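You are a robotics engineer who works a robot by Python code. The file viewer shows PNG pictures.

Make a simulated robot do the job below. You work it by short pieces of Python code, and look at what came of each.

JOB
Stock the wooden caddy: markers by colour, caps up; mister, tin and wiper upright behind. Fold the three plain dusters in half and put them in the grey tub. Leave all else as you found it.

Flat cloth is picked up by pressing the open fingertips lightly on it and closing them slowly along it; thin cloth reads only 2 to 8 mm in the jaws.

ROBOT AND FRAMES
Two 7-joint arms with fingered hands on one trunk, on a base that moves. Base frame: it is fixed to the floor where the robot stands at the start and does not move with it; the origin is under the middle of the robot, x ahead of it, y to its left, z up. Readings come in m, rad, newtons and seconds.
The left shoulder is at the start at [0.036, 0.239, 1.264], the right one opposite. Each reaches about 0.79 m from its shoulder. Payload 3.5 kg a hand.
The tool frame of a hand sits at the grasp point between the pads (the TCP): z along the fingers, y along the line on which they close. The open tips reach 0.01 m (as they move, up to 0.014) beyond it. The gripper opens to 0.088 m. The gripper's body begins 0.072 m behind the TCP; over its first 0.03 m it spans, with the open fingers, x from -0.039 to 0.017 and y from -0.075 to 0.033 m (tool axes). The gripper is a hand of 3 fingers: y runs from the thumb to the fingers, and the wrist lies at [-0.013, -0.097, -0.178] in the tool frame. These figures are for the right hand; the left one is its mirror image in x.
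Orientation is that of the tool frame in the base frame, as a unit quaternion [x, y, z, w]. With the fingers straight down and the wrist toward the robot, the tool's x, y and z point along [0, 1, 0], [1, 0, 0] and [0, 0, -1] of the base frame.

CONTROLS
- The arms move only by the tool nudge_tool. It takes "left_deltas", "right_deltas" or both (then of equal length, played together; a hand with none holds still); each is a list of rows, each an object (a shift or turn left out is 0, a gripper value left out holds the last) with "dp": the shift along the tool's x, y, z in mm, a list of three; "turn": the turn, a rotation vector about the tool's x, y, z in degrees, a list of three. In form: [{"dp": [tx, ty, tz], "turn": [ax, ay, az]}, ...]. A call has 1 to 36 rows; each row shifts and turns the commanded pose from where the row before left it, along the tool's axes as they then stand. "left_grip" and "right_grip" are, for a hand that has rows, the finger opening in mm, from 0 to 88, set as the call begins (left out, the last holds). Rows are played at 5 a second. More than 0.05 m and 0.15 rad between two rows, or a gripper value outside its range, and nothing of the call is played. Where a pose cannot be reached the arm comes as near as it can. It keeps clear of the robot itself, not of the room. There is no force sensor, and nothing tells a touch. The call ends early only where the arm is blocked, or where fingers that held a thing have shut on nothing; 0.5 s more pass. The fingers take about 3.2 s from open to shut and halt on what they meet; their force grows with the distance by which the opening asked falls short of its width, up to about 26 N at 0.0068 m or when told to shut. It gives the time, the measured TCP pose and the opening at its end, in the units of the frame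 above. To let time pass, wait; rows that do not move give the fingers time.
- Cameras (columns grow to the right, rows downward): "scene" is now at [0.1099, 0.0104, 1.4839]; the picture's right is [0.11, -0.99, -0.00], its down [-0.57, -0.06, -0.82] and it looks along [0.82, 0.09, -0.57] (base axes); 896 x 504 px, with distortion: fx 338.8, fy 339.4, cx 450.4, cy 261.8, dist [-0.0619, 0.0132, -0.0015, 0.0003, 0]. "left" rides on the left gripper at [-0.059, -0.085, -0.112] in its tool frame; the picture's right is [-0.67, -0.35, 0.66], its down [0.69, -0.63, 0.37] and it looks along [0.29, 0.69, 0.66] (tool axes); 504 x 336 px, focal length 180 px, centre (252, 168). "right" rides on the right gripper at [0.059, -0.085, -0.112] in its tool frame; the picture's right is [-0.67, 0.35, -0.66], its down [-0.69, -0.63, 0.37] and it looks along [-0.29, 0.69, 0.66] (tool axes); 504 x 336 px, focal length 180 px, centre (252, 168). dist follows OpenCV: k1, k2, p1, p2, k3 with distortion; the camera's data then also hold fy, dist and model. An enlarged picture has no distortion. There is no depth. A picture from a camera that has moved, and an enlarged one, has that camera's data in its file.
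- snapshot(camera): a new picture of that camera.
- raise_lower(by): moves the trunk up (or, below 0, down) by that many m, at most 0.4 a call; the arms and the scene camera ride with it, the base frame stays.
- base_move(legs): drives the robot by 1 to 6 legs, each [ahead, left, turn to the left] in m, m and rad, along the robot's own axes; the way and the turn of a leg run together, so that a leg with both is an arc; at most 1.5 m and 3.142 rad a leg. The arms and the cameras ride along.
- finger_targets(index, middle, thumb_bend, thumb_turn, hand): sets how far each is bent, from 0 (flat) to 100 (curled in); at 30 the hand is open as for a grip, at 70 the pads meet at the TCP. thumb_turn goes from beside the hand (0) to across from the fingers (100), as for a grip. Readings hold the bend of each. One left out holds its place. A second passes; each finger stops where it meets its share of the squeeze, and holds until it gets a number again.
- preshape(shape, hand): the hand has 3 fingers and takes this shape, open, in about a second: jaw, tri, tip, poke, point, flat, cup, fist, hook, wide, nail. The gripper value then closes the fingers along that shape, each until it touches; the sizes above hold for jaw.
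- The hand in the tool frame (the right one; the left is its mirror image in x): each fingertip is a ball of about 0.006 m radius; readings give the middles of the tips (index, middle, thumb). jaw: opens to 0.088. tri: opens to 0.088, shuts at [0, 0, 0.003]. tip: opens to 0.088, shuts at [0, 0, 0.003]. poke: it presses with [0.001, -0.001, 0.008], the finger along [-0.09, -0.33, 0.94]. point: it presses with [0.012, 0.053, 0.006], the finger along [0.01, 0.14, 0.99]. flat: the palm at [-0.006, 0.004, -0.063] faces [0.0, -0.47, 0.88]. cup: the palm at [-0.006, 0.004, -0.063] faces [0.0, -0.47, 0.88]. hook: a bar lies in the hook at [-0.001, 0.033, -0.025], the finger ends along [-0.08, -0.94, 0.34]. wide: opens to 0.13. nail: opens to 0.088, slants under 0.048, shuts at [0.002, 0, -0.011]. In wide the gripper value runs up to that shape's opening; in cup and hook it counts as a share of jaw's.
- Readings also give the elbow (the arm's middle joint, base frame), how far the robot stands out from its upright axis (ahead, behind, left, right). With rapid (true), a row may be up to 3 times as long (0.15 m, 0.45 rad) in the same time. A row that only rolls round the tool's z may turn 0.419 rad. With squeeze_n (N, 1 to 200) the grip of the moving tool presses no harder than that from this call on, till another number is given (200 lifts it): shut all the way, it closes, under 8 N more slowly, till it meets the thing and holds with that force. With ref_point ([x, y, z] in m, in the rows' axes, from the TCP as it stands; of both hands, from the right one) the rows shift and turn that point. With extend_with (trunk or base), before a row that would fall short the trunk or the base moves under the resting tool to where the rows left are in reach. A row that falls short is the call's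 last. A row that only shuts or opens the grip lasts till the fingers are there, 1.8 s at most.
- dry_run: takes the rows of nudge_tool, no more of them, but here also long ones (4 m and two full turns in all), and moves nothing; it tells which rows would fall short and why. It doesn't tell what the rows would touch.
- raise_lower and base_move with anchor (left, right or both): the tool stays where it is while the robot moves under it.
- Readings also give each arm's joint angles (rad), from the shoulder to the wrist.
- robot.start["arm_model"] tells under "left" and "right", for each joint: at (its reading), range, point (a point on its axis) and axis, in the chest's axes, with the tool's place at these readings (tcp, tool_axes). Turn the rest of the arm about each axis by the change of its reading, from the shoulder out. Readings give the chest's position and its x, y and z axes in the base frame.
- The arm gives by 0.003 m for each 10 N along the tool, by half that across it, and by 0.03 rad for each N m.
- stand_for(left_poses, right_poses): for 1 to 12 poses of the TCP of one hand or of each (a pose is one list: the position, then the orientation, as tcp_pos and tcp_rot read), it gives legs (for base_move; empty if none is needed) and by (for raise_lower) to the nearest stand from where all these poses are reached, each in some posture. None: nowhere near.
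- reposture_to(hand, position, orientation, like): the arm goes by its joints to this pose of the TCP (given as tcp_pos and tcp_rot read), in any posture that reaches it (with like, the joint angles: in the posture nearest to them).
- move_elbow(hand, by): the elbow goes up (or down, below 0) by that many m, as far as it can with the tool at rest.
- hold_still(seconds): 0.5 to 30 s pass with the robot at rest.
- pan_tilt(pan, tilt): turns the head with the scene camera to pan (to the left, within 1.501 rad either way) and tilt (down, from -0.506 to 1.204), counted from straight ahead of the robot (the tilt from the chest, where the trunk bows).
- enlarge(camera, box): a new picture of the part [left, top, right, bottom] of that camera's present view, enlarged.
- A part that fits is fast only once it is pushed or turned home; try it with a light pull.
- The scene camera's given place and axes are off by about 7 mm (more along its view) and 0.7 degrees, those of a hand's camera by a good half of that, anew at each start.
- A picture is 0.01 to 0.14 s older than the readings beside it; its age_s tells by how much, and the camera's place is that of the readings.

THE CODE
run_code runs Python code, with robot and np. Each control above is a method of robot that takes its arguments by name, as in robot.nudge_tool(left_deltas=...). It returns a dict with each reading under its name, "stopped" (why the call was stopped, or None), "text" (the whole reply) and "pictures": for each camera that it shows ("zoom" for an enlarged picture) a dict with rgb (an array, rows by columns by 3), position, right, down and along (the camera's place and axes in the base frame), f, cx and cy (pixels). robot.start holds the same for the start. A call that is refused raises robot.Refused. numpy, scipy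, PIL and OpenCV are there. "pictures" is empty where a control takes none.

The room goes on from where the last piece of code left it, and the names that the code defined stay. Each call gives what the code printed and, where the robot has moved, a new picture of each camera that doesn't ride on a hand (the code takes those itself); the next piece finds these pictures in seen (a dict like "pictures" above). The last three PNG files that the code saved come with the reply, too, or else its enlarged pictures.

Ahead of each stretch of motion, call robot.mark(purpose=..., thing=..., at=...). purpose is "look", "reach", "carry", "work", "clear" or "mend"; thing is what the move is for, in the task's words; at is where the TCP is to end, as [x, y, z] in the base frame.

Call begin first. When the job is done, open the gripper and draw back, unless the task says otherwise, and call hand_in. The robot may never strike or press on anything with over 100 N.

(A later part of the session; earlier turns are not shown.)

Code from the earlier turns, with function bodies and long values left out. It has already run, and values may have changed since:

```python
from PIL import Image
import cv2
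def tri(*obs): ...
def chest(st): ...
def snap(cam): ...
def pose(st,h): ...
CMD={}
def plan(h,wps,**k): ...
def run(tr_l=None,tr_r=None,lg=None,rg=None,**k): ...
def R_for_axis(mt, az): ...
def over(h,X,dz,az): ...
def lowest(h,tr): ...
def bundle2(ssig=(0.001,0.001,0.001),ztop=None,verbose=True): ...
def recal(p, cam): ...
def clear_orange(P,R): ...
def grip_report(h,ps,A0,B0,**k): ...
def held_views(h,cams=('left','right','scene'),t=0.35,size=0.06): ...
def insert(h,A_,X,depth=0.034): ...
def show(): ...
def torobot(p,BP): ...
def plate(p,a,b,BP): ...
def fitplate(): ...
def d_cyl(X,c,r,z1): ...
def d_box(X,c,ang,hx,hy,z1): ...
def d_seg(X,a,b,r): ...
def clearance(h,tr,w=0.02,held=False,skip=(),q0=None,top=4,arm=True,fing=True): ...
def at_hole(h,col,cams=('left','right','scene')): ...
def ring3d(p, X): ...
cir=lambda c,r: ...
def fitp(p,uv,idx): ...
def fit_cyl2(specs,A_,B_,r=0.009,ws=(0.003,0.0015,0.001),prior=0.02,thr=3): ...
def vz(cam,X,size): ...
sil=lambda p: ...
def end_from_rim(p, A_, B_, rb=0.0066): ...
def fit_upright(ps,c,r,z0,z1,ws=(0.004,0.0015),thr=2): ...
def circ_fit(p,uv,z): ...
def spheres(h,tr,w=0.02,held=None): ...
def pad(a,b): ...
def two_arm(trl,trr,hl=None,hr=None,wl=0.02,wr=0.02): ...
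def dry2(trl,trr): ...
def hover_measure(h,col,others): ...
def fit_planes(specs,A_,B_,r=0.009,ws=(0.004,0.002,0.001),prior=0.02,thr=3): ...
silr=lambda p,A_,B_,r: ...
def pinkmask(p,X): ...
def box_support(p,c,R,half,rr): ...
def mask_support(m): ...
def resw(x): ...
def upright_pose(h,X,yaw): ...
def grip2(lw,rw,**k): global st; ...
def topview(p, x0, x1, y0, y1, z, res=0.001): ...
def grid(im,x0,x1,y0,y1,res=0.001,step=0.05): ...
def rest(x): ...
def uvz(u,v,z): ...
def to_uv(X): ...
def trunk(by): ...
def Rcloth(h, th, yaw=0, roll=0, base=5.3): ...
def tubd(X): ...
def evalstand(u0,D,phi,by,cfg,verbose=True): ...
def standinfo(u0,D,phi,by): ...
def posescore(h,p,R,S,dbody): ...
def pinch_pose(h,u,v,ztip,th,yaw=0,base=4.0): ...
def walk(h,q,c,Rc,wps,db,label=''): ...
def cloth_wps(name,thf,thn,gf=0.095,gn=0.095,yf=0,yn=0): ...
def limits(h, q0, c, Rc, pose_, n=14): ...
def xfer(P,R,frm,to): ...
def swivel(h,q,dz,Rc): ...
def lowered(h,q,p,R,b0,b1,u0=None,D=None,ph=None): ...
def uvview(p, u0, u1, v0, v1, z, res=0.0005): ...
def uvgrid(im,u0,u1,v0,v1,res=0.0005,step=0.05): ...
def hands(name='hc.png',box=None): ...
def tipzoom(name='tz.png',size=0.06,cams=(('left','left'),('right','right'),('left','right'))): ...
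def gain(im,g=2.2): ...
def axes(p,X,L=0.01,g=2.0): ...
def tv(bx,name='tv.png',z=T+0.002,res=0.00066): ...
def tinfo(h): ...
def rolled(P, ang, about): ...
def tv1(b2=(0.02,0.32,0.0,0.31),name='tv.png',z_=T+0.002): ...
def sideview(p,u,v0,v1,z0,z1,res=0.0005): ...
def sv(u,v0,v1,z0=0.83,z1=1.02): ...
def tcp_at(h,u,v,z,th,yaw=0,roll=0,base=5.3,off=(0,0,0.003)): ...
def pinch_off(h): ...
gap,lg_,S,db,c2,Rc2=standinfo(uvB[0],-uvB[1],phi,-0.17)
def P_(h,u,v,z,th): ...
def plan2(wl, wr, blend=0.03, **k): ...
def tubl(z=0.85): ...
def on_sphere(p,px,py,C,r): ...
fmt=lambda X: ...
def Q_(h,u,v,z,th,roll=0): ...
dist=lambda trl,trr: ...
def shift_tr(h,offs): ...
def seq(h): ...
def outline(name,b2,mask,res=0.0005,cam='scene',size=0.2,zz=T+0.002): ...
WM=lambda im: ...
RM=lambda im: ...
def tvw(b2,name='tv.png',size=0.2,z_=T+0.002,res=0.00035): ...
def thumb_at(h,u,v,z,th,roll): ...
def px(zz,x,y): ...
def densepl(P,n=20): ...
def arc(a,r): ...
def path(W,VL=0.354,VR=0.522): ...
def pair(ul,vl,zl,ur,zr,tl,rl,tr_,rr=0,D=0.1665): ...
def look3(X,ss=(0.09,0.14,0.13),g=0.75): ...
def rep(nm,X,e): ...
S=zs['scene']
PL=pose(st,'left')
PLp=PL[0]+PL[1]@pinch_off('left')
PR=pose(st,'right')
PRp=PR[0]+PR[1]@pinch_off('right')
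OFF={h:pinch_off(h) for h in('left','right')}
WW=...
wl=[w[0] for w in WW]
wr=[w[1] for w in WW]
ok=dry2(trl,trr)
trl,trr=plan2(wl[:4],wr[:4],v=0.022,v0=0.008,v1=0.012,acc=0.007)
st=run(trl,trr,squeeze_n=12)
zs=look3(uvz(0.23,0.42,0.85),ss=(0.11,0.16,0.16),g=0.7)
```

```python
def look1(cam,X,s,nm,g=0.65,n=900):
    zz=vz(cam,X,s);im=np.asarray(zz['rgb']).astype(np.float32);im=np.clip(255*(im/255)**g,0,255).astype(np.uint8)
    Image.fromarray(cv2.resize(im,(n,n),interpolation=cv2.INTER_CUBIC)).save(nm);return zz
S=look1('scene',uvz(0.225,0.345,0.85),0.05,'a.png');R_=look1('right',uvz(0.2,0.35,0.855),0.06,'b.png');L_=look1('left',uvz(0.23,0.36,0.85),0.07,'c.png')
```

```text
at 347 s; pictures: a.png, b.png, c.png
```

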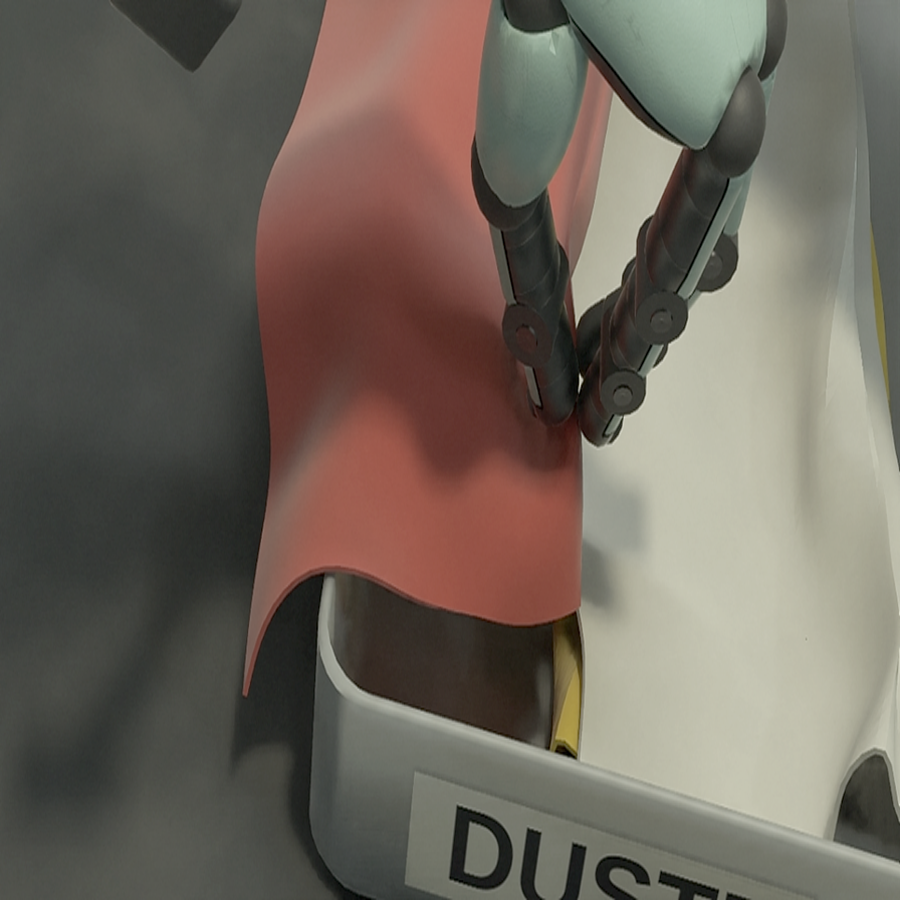

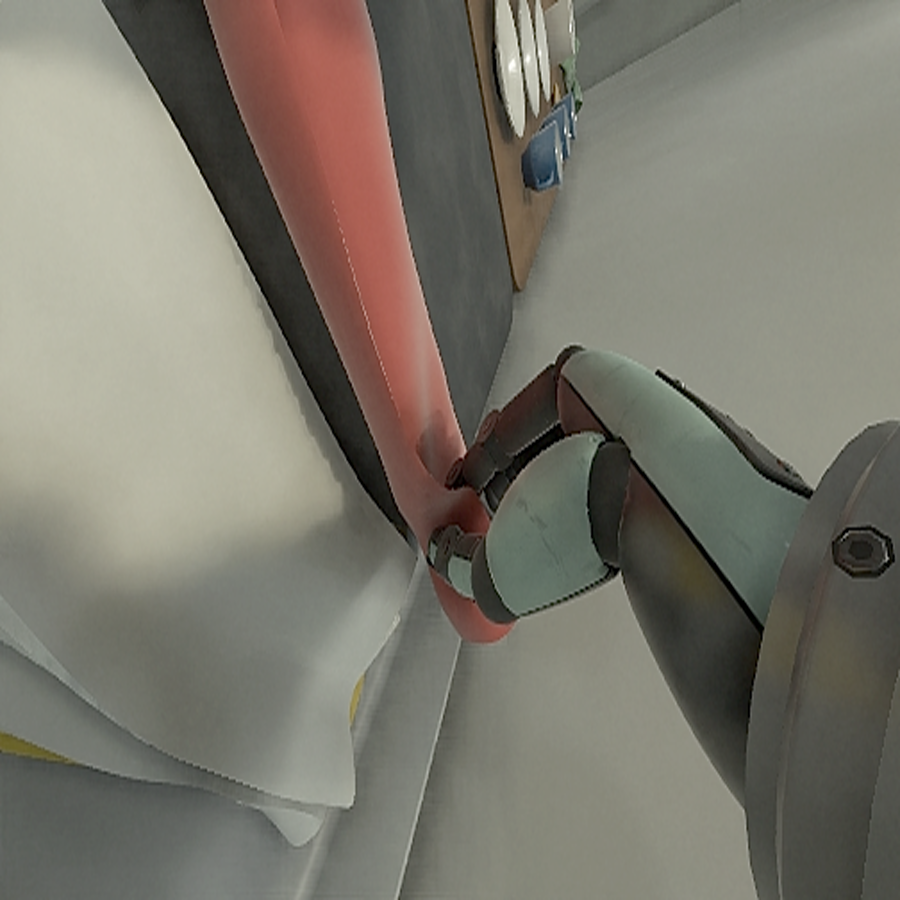

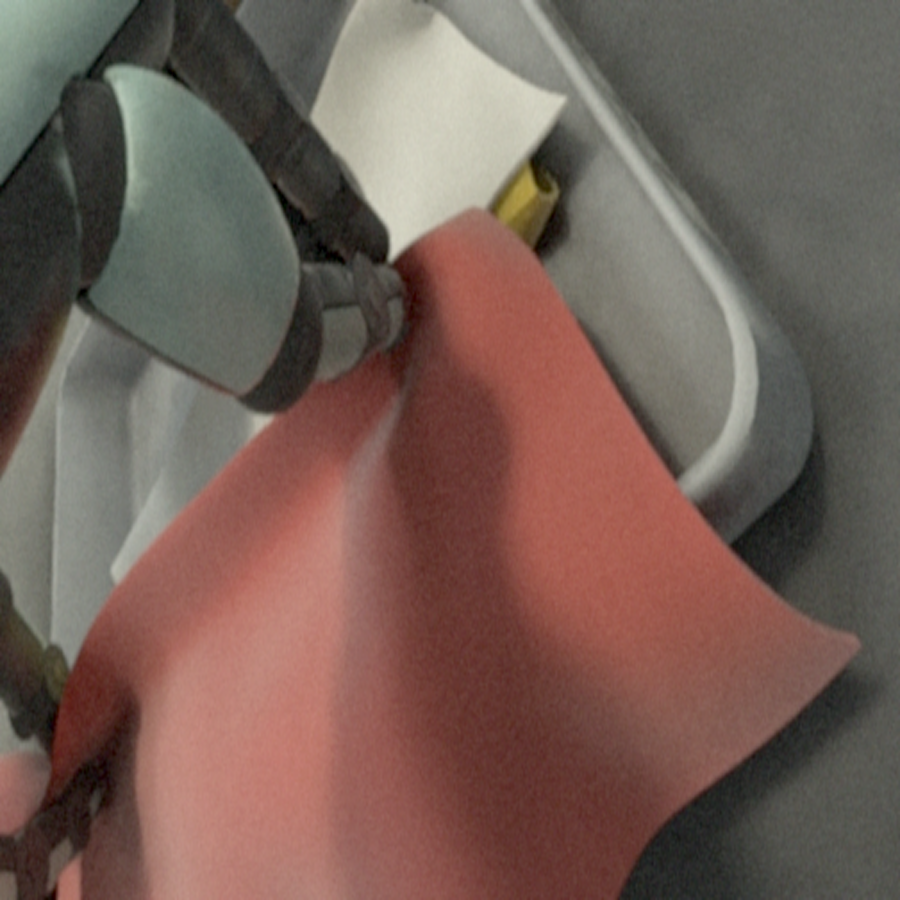

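```python
for nm,a,b in(('+u corner',(245,695),(860,640)),('crease end',(580,608),(485,209)),('rim cross',(335,570),(682,483)),('low',(525,624),(535,252))):
    X,e=tri(px(S,*a),px(L_,*b));print(nm,fmt(X),e.round(4))
# edge and crease curves by epipolar matching
def match(p1,A,p2,B):
    B=densepl(B)
    for a in A:
        r=[tri(px(p1,*a),px(p2,*b)) for b in B];j=int(np.argmin([x[1].sum() for x in r]));print('  ',a,B[j].round(),fmt(r[j][0]),(r[j][1]*1000).round(1))
print('free edge');match(S,[(256,590),(269,490),(268,400),(257,280),(262,200),(285,140),(310,70)],L_,[(860,640),(790,715),(720,775),(670,815),(635,860),(618,898)])
print('crease');match(S,[(582,560),(582,480),(575,290),(590,230),(605,140)],L_,[(485,209),(440,228),(395,262),(330,350),(270,420),(200,495),(130,570),(90,630)])
print(fmt(S['position']),fmt(L_['position']))
Image.fromarray(cv2.resize(np.asarray(snap('right')['rgb']).astype(np.uint8),(1008,672),interpolation=cv2.INTER_CUBIC)).save('b.png')
Image.fromarray(cv2.resize(np.asarray(snap('left')['rgb']).astype(np.uint8),(1008,672),interpolation=cv2.INTER_CUBIC)).save('c.png')
```

```text
+u corner [0.274 0.307 0.824] [0.0004 0.0004]
crease end [0.186 0.331 0.838] [0.0025 0.0025]
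rim cross [0.252 0.314 0.85 ] [0.0008 0.0008]
low [0.201 0.325 0.837] [0.0032 0.0032]
free edge
   (256, 590) [748. 751.] [0.276 0.333 0.82 ] [0. 0.]
   (269, 490) [661. 826.] [0.276 0.354 0.821] [0. 0.]
   (268, 400) [618. 898.] [0.279 0.361 0.834] [0.4 0.4]
   (257, 280) [618. 898.] [0.278 0.331 0.887] [0.8 0.8]
   (262, 200) [618. 898.] [0.276 0.316 0.915] [2.4 2.4]
   (285, 140) [635. 860.] [0.272 0.304 0.936] [5.8 5.8]
   (310, 70) [635. 860.] [0.269 0.295 0.955] [9.1 9.1]
crease
   (582, 560) [447. 225.] [0.186 0.338 0.843] [0.1 0.1]
   (582, 480) [411. 250.] [0.188 0.346 0.853] [0.1 0.1]
   (575, 290) [327. 354.] [0.196 0.37  0.868] [0. 0.]
   (590, 230) [294. 392.] [0.193 0.384 0.867] [0.1 0.1]
   (605, 140) [249. 442.] [0.192 0.403 0.869] [0.1 0.1]
[ 0.208 -0.054  1.255] [0.278 0.283 0.971]
at 347 s; pictures: b.png, c.png
```

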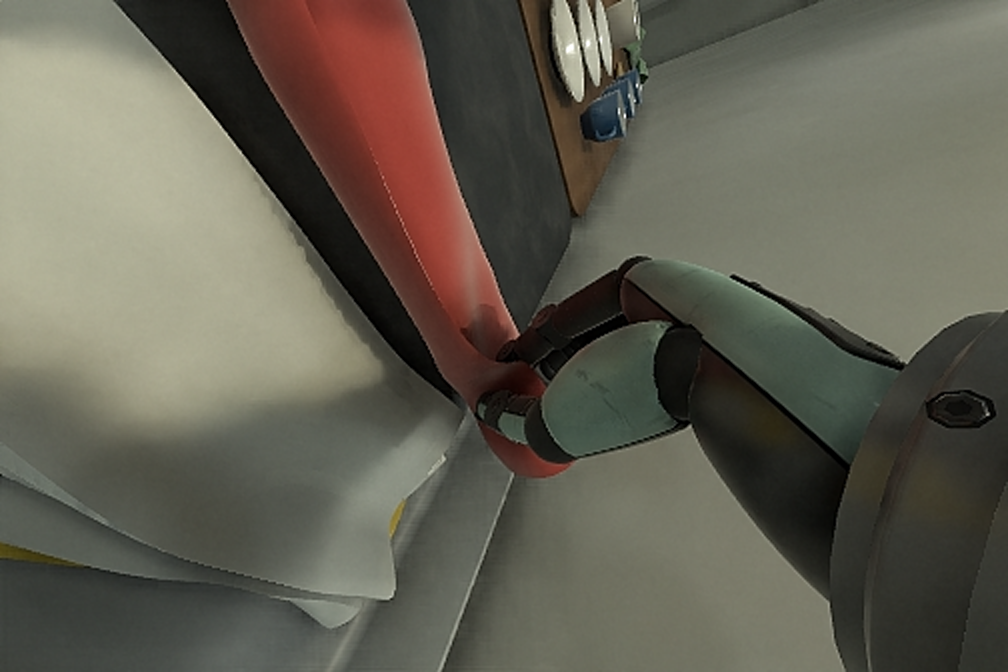

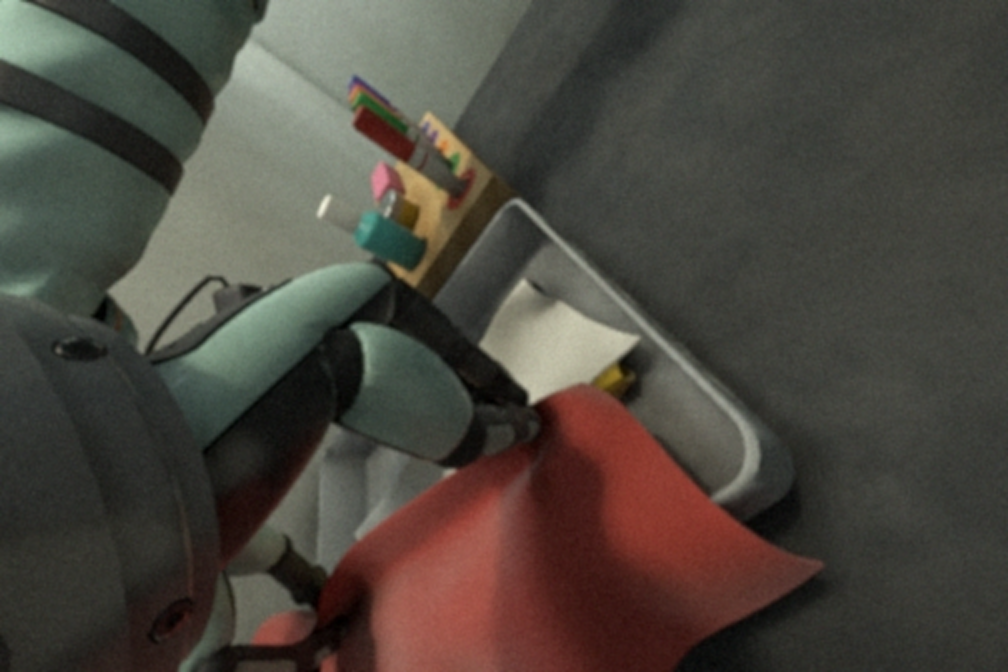

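```python
WA=[pair(0.245,0.350,0.895,0.25,0.915,7,3,26),pair(0.30,0.325,0.935,0.305,1.01,16,6,32,-3),pair(0.325,0.305,0.94,0.325,1.068,22,8,36,-6)]
WB=[pair(0.315,0.312,0.905,0.322,1.028,22,10,35,-8),pair(0.27,0.335,0.888,0.315,1.005,22,15,32,-13),pair(0.225,0.352,0.877,0.305,0.965,22,20,27,-17),pair(0.21,0.356,0.873,0.295,0.902,20,20,24,-17),pair(0.20,0.356,0.869,0.25,0.886,15,14,24,-9),pair(0.19,0.356,0.866,0.205,0.871,10,8,23,-2)]
wl=[w[0] for w in WA+WB];wr=[w[1] for w in WA+WB]
trl,trr=plan2(wl,wr,v=0.026,v0=0.008,v1=0.01,acc=0.007);print(len(trl),dist(trl,trr));ok=dry2(trl,trr)
clearance('left',trl,0);clearance('right',trr,0,top=5);two_arm(trl,trr,wl=0,wr=0)
for h,w in(('left',wl),('right',wr)): walk(h,np.array(st[h+'_joint angles']),*chest(st),w,db)
```

```text
26 [0.1665, 0.1664, 0.1663, 0.1663, 0.166, 0.1646, 0.164, 0.1644, 0.1655, 0.1645, 0.163, 0.164, 0.1661, 0.1664, 0.1656, 0.1656, 0.1652, 0.1653, 0.1644, 0.1635, 0.1653, 0.1653, 0.1657, 0.1654, 0.1658, 0.1665]
left rows 25 ikerr 0.000 marg 0.59 [('tub', 23, 'tIP', 18), ('table', 59, 'ttip', 25), ('tray', 79, 'elbow', 17), ('caddy', 163, 'mPIP', 0)]
right rows 25 ikerr 0.000 marg 0.71 [('tub', 24, 'itip', 23), ('table', 58, 'itip', 0), ('m_red', 61, 'fore', 25), ('wall', 67, 'mtip', 0), ('mister', 84, 'fore', 25)]
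arm-arm mm 22 row 20 of 25
 l 0.58/1.0/b164/tub31 | 0.62/1.2/b144/tub53 | 0.71/1.6/b156/tub88 | 0.78/1.6/b169/tub61 | 0.81/1.5/b144/tub34 | 0.82/1.4/b152/tub20 | 0.79/1.3/b161/tub21 | 0.75/1.2/b163/tub23 | 0.69/1.0/b167/tub30
 r 0.87/0.8/b157/tub31 | 0.93/0.9/b146/tub76 | 1.08/1.2/b127/wall131 | 1.11/1.4/b131/m_red158 | 1.15/1.3/b139/m_red135 | 1.00/1.2/b146/m_red98 | 0.83/0.9/b155/tub43 | 0.81/0.8/b160/tub29 | 0.80/0.7/b158/tub21
at 347 s; pictures: scene
```

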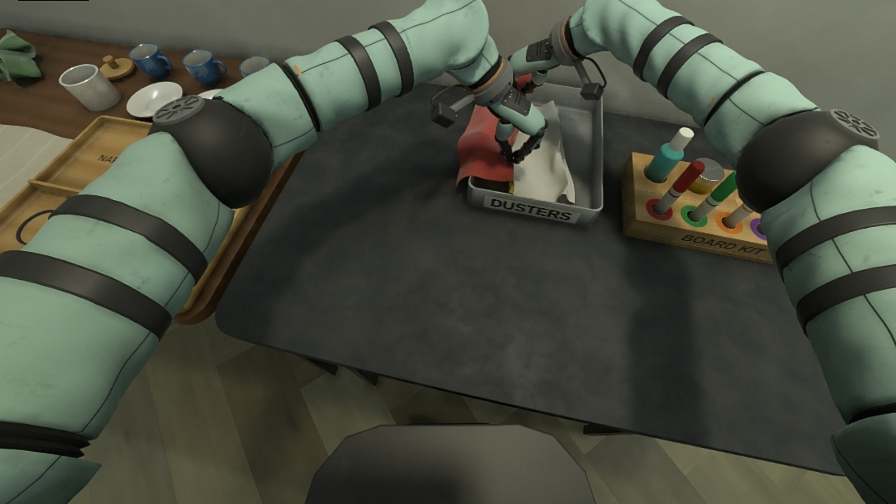

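```python
wl=[w[0] for w in WA];wr=[w[1] for w in WA]
trl,trr=plan2(wl,wr,v=0.028,v0=0.008,v1=0.012,acc=0.008);assert dry2(trl,trr)
robot.mark(purpose='mend',thing='red duster',at=[float(x) for x in wl[-1][0]])
st=run(trl,trr,squeeze_n=12);tinfo('left');tinfo('right')
S=look1('scene',uvz(0.32,0.33,0.91),0.08,'a.png',0.55);R_=look1('right',uvz(0.32,0.37,0.95),0.15,'b.png');L_=look1('left',uvz(0.32,0.36,0.93),0.15,'c.png')
```

```text
t 350.9 rows 12 stopped None chest [1.009, 0.4917, 1.0848]
  left [1.1994 0.0104 0.9414] err mm [-1.2  0.4 -1. ] deg [ 0.28 -0.01 -0.  ] w 0.0 elb [1.476, 0.312, 1.061] q [1.443, 0.916, -0.991, 1.677, 2.108, -1.07, -0.674]
  right [ 1.214  -0.0976  1.0684] err mm [0.7 0.2 0.5] deg [ 0.15 -0.09 -0.15] w 0.0074 elb [0.819, 0.07, 1.17] q [1.915, 0.782, -1.264, 1.417, 1.651, -0.942, -0.075]
  ! ["left joints allow a turn about the tool's z of: [1.047, -2.269]", "right joints allow a turn about the tool's z of: [2.618, -1.047]"]
left t 350.9 w 0.0 bend [71.0, 72.0, 65.0, 100.0] tips uvz [[0.3169, 0.2999, 0.9379], [0.3199, 0.3116, 0.9416], [0.3292, 0.3031, 0.9382]] lag [-1.2  0.4 -1. ] None
right t 350.9 w 0.0074 bend [70.0, 68.0, 74.0, 100.0] tips uvz [[0.3311, 0.4068, 1.0656], [0.3319, 0.4195, 1.0735], [0.3195, 0.408, 1.067]] lag [0.7 0.2 0.5] None
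at 352 s; pictures: scene, a.png, b.png, c.png
```

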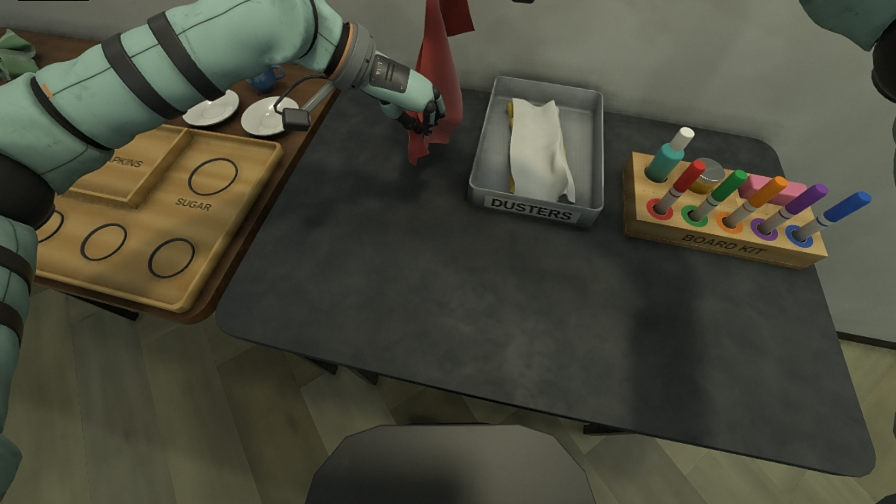

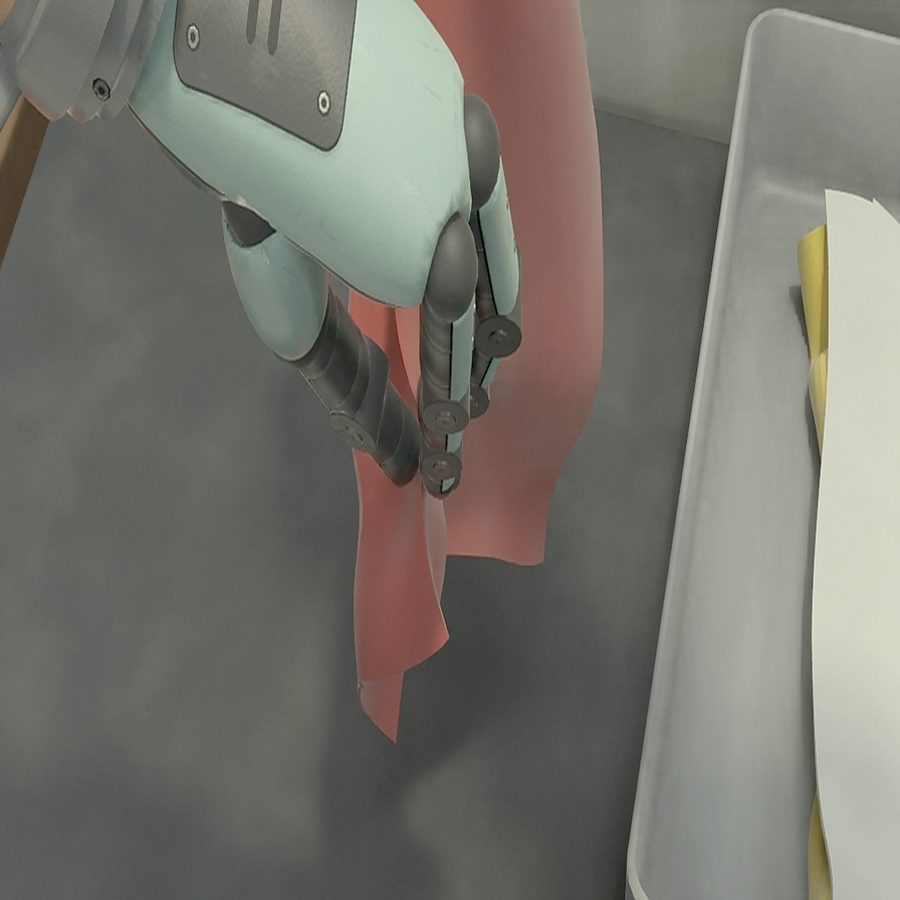

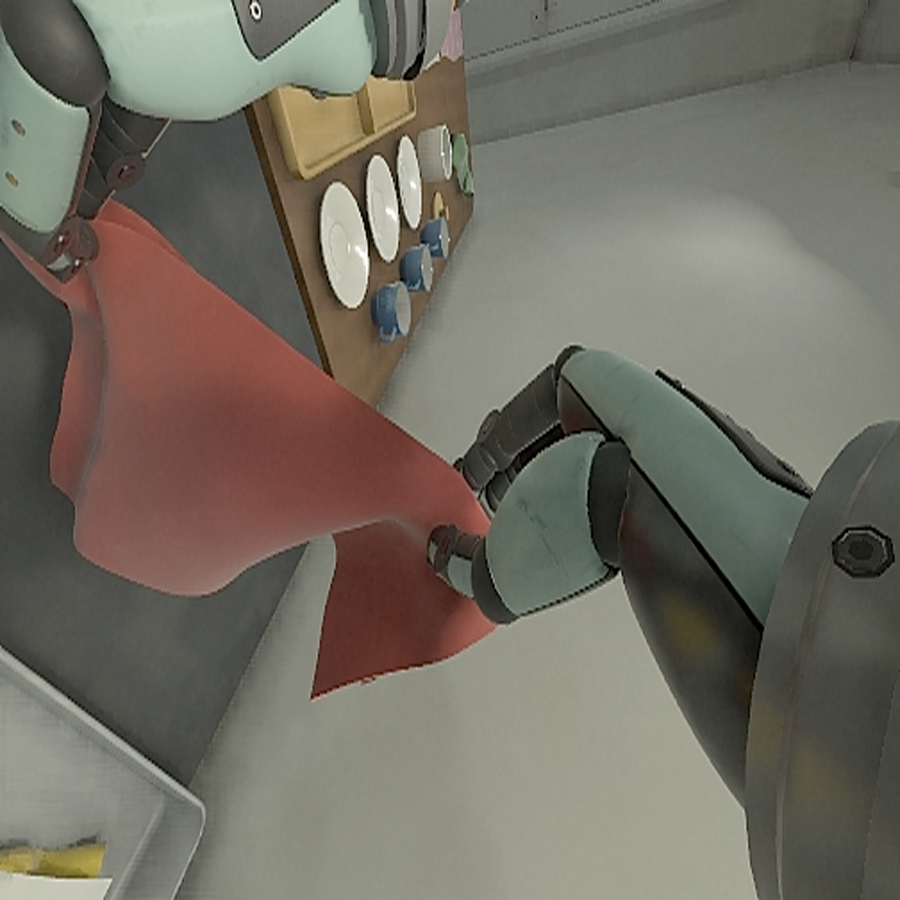

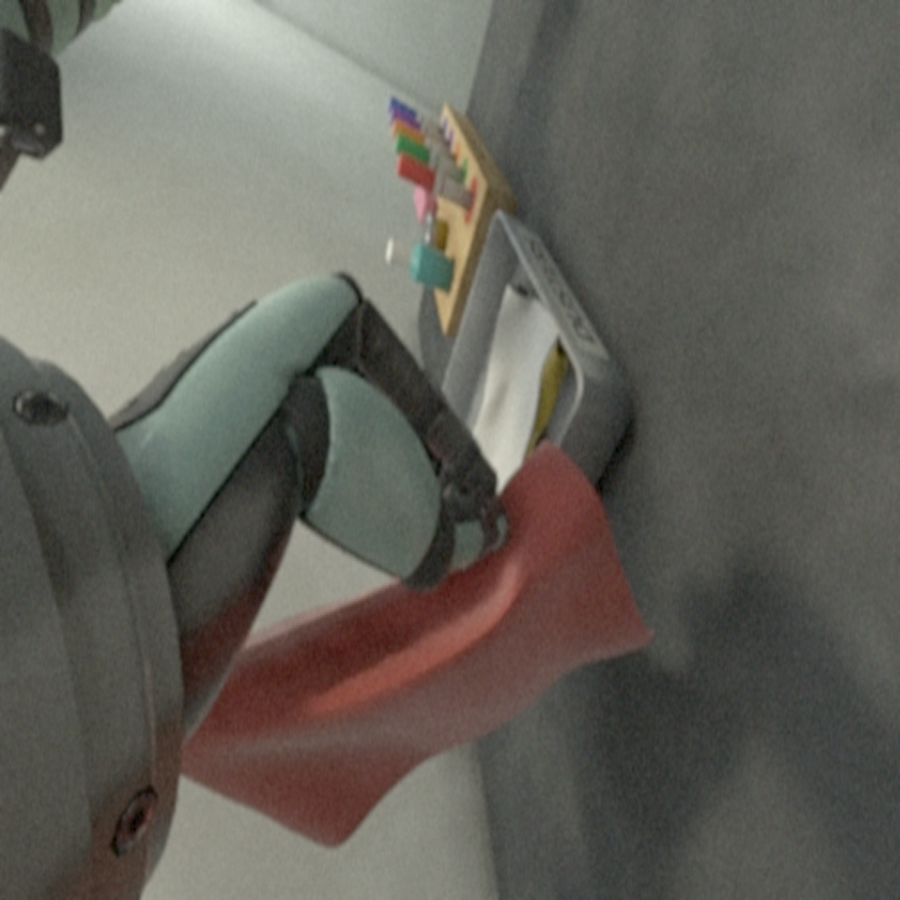

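```python
PRp=CMD['right'][0]+CMD['right'][1]@OFF['right'];uR,vR=to_uv(PRp)[0];zR=PRp[2];print(uR,vR,zR)
def Lat(tilt,th,roll=6,D=0.1655,du=0): return Q_('left',uR+du,vR-D*np.cos(np.radians(tilt)),zR-D*np.sin(np.radians(tilt)),th,roll)
wl=[Lat(58,31),Lat(66,40),Lat(74,50)]
trl=plan('left',wl,v=0.028,v0=0.012,v1=0.014,acc=0.012);trr=[CMD['right']]
ok=dry2(trl,trr);clearance('left',trl,0);two_arm(trl,trr,wl=0,wr=0);walk('left',np.array(st['left_joint angles']),*chest(st),wl+[Lat(80,60),Lat(85,70)],db)
assert ok
st=run(trl,None,squeeze_n=12);tinfo('left')
S=look1('scene',uvz(0.32,0.38,0.91),0.09,'a.png',0.55);R_=look1('right',uvz(0.32,0.40,0.95),0.15,'b.png');L_=look1('left',uvz(0.32,0.40,0.93),0.15,'c.png')
```

```text
0.32499999999999996 0.41148121900128665 1.068
left rows 7 ikerr 0.000 marg 0.75 [('tub', 71, 'iDIP', 7), ('tray', 83, 'elbow', 7), ('table', 98, 'itip', 7), ('wall', 227, 'mtip', 7)]
arm-arm mm 75 row 0 of 7
 l 0.81/1.7/b171/tub84 | 0.80/1.7/b171/tub74 | 0.81/1.7/b172/tub67 | 0.82/1.7/b170/tray57 | 0.84/1.6/b161/tray31
t 354.1 rows 7 stopped None chest [1.0091, 0.4915, 1.0841]
  left [ 1.205  -0.0502  0.9087] err mm [-1.   0.1 -0.6] deg [ 0.29  0.08 -0.36] w 0.0 elb [1.471, 0.321, 1.007] q [1.267, 0.85, -0.967, 1.709, 1.477, -0.648, -0.85]
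  ! ["left joints allow a turn about the tool's z of: [4.887, -1.571]"]
left t 354.1 w 0.0 bend [71.0, 72.0, 65.0, 100.0] tips uvz [[0.3169, 0.3626, 0.9051], [0.3203, 0.371, 0.9139], [0.3285, 0.3643, 0.9066]] lag [-1.   0.1 -0.6] None
at 355 s; pictures: scene, a.png, b.png, c.png
```

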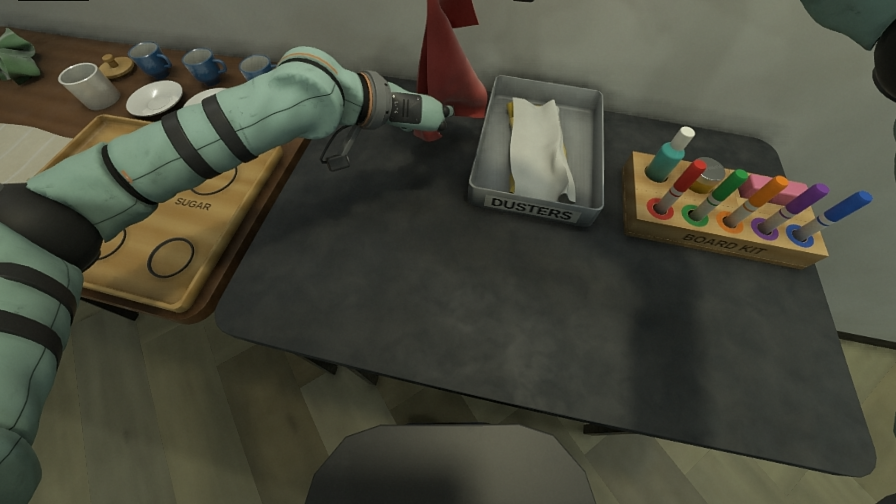

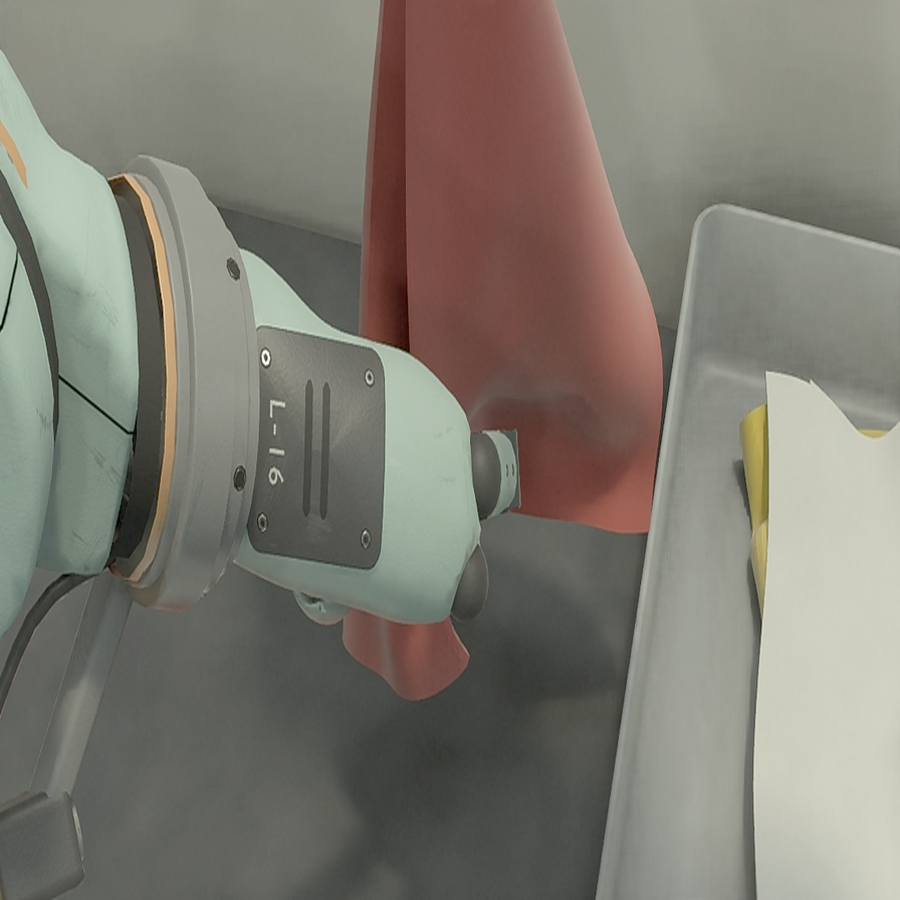

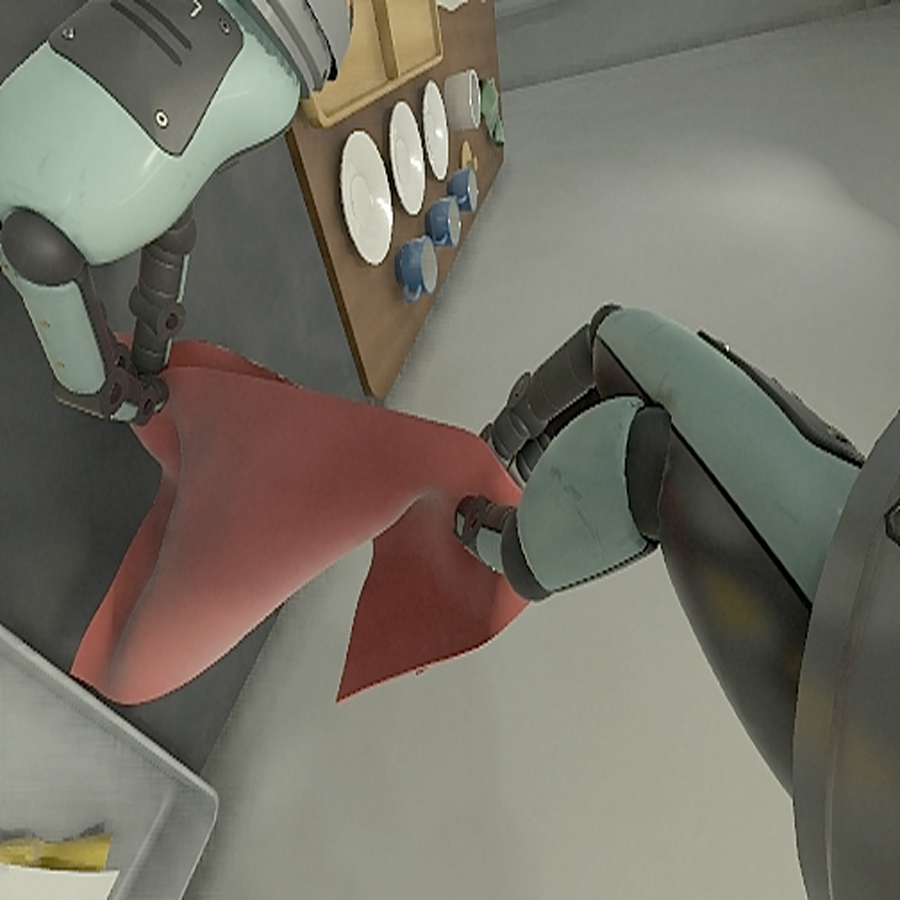

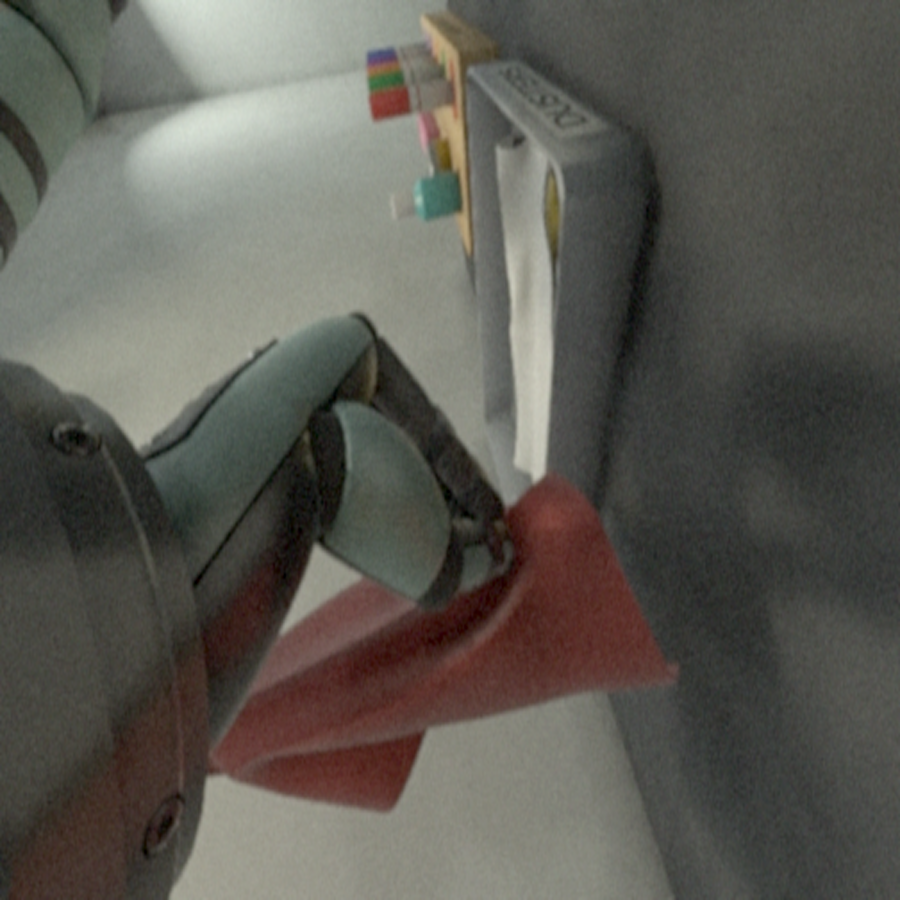

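```python
PL=pose(st,'left');PLp=PL[0]+PL[1]@pinch_off('left');print('pinch',fmt(PLp))
X,e=tri(px(S,648,531),px(R_,72,672));print(fmt(X),e.round(4),np.linalg.norm(X-PLp))
print('low edge');match(S,[(520,513),(560,519),(600,528),(630,533)],R_,[(165,470),(150,510),(125,555),(95,615),(72,672)])
print('side');match(S,[(655,470),(662,380),(652,300),(630,250),(600,170),(575,80),(558,5)],R_,[(72,672),(100,695),(135,706),(180,685),(240,630),(300,585),(370,540),(410,505)])
X,e=tri(px(S,417,698),px(L_,678,672));print('?',fmt(X),e.round(4))
X,e=tri(px(S,468,655),px(L_,555,477));print('crest',fmt(X),e.round(4))
S2=look1('scene',uvz(0.30,0.40,0.89),0.045,'a.png',0.5);R2=look1('right',uvz(0.29,0.40,0.89),0.07,'b.png',0.55);L2=look1('left',uvz(0.33,0.42,0.9),0.07,'c.png',0.5)
```

```text
pinch [0.324 0.366 0.908]
[0.254 0.448 0.853] [0.0007 0.0007] 0.12086415060866237
low edge
   (520, 513) [144. 521.] [0.304 0.422 0.869] [0.2 0.2]
   (560, 519) [120. 564.] [0.288 0.428 0.865] [0.1 0.1]
   (600, 528) [ 96. 612.] [0.272 0.436 0.859] [0.1 0.1]
   (630, 533) [ 80. 652.] [0.261 0.445 0.853] [0.1 0.1]
side
   (655, 470) [100. 695.] [0.254 0.461 0.859] [0.3 0.3]
   (662, 380) [ 92. 688.] [0.25  0.425 0.909] [0. 0.]
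   (652, 300) [153. 698.] [0.258 0.45  0.91 ] [0.1 0.1]
   (630, 250) [189. 677.] [0.268 0.456 0.916] [0.1 0.1]
   (600, 170) [225. 644.] [0.28  0.446 0.938] [0.3 0.3]
   (575, 80) [261. 614.] [0.288 0.436 0.961] [0.3 0.3]
   (558, 5) [291. 592.] [0.294 0.428 0.98 ] [0.1 0.1]
? [0.356 0.429 0.81 ] [0.0102 0.0102]
crest [0.312 0.365 0.873] [0.0013 0.0013]
at 355 s; pictures: a.png, b.png, c.png
```

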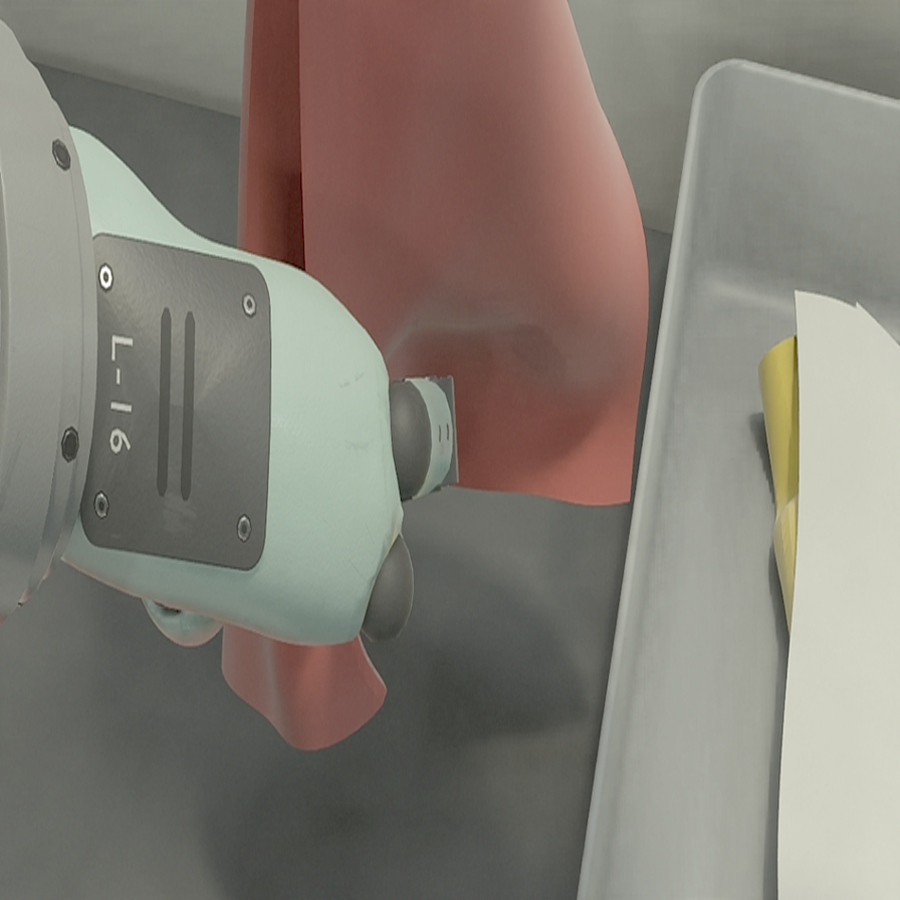

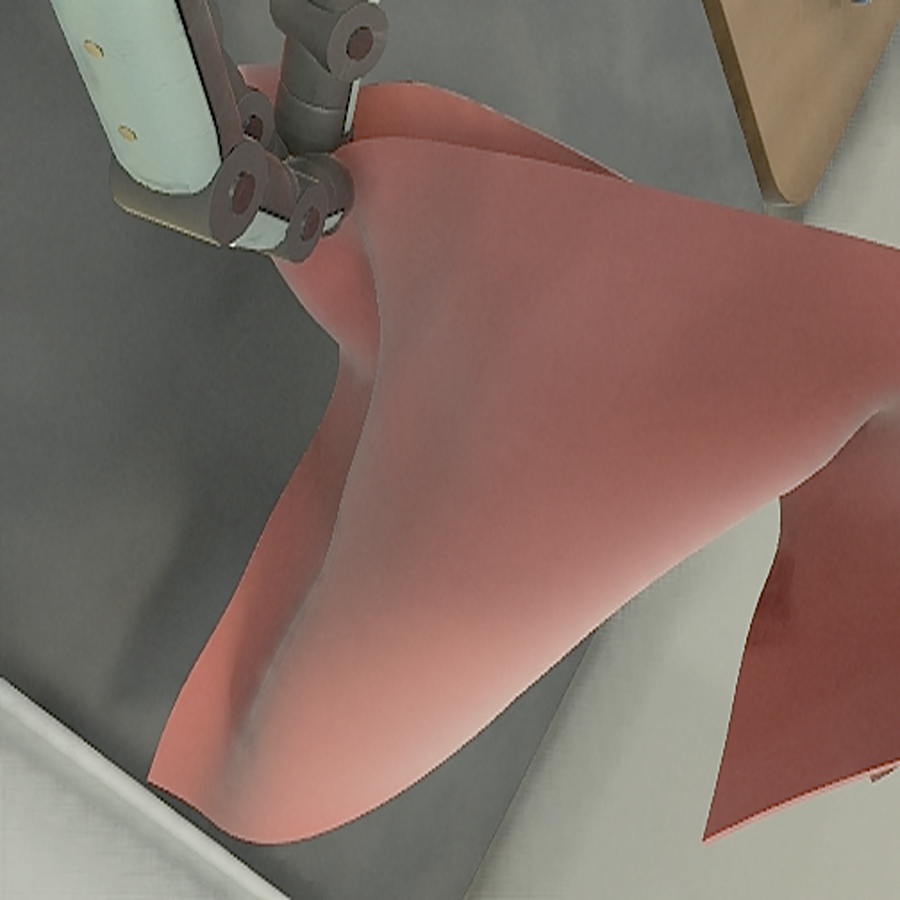

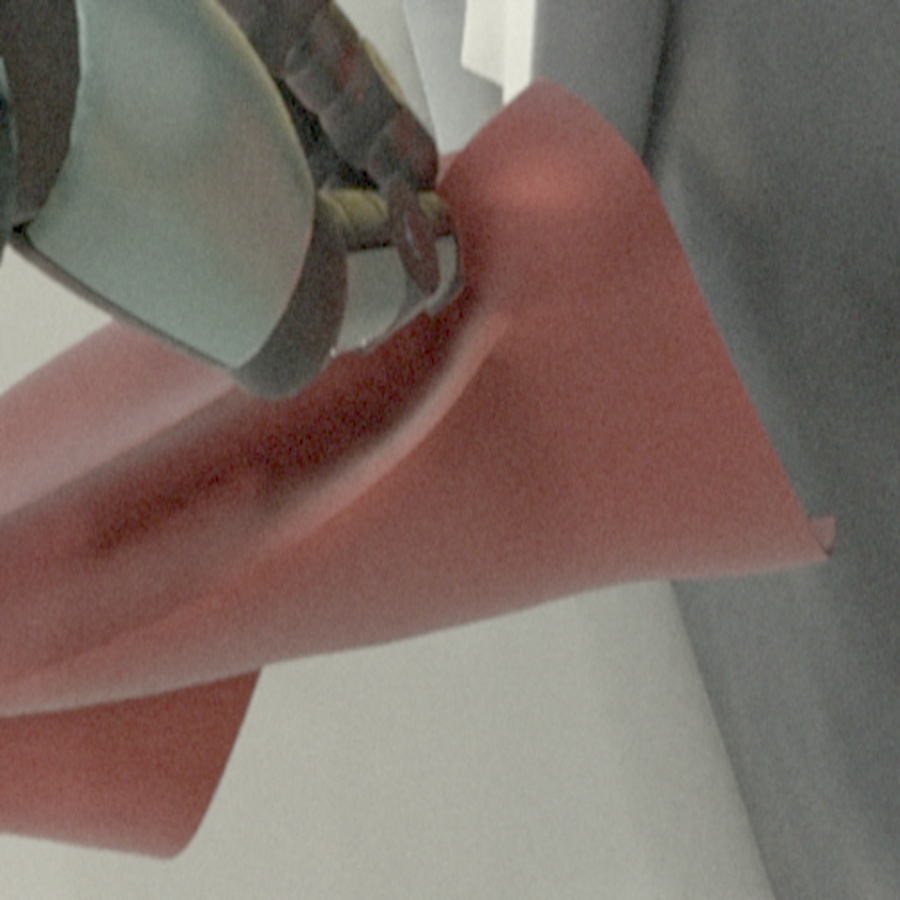

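```python
wr=[Q_('right',0.338,0.411,1.108,40,-6)]
wl=[Q_('left',0.338,0.352,0.948,68,6)]
trl=plan('left',wl,v=0.012,v0=0.006,v1=0.005,n=10);trr=plan('right',wr,v=0.012,v0=0.004,v1=0.003,n=10)
ok=dry2(trl,trr);clearance('left',trl,0.07);clearance('right',trr,0.0);two_arm(trl,trr,wl=0.07,wr=0)
print(np.round(np.c_[to_uv(trl[-1][1].T)-to_uv(np.zeros((3,3))),trl[-1][1][2]],2))
assert ok
robot.mark(purpose='mend',thing='red duster',at=[float(x) for x in wl[-1][0]])
st=run(trl,trr,lg=76);tinfo('left');tinfo('right')
S=look1('scene',uvz(0.33,0.41,0.95),0.10,'a.png',0.55);R_=look1('right',uvz(0.33,0.41,0.98),0.15,'b.png');L_=look1('left',uvz(0.33,0.42,0.96),0.15,'c.png')
```

```text
left rows 10 ikerr 0.000 marg 0.62 [('tub', 56, 'itip', 0), ('tray', 59, 'elbow', 10), ('table', 97, 'ttip', 0), ('wall', 227, 'mtip', 0)]
right rows 10 ikerr 0.000 marg 0.98 [('wall', 178, 'mtip', 0), ('m_red', 189, 'elbow', 0), ('m_green', 192, 'elbow', 0), ('m_orange', 205, 'elbow', 0)]
arm-arm mm 104 row 0 of 10
[[ 0.1   0.37  0.92]
 [-0.99  0.    0.1 ]
 [-0.04  0.93 -0.37]]
t 357.2 rows 10 stopped None chest [1.0092, 0.4916, 1.0841]
  left [ 1.2158 -0.0356  0.9457] err mm [-1.7 -0.  -1.5] deg [ 0.25 -0.31 -0.23] w 0.0768 elb [1.483, 0.357, 0.971] q [1.075, 0.873, -0.799, 1.908, 1.0, -0.545, -0.749]
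  right [ 1.2263 -0.0961  1.1082] err mm [0.1 0.  0.4] deg [ 0.05  0.22 -0.08] w 0.0074 elb [0.832, 0.076, 1.188] q [1.988, 0.75, -1.251, 1.374, 1.641, -0.99, -0.063]
  ! ["left joints allow a turn about the tool's z of: [5.061, -1.222]", "right joints allow a turn about the tool's z of: [2.618, -1.047]"]
left t 357.2 w 0.0768 bend [35.0, 36.0, 35.0, 98.0] tips uvz [[0.285, 0.3502, 0.9434], [0.288, 0.3552, 0.9572], [0.3745, 0.3514, 0.9398]] lag [-1.7 -0.  -1.5] None
right t 357.2 w 0.0074 bend [70.0, 68.0, 73.0, 100.0] tips uvz [[0.3435, 0.4067, 1.1052], [0.3443, 0.4189, 1.1139], [0.3315, 0.4088, 1.1071]] lag [0.1 0.  0.4] None
at 358 s; pictures: scene, a.png, b.png, c.png
```

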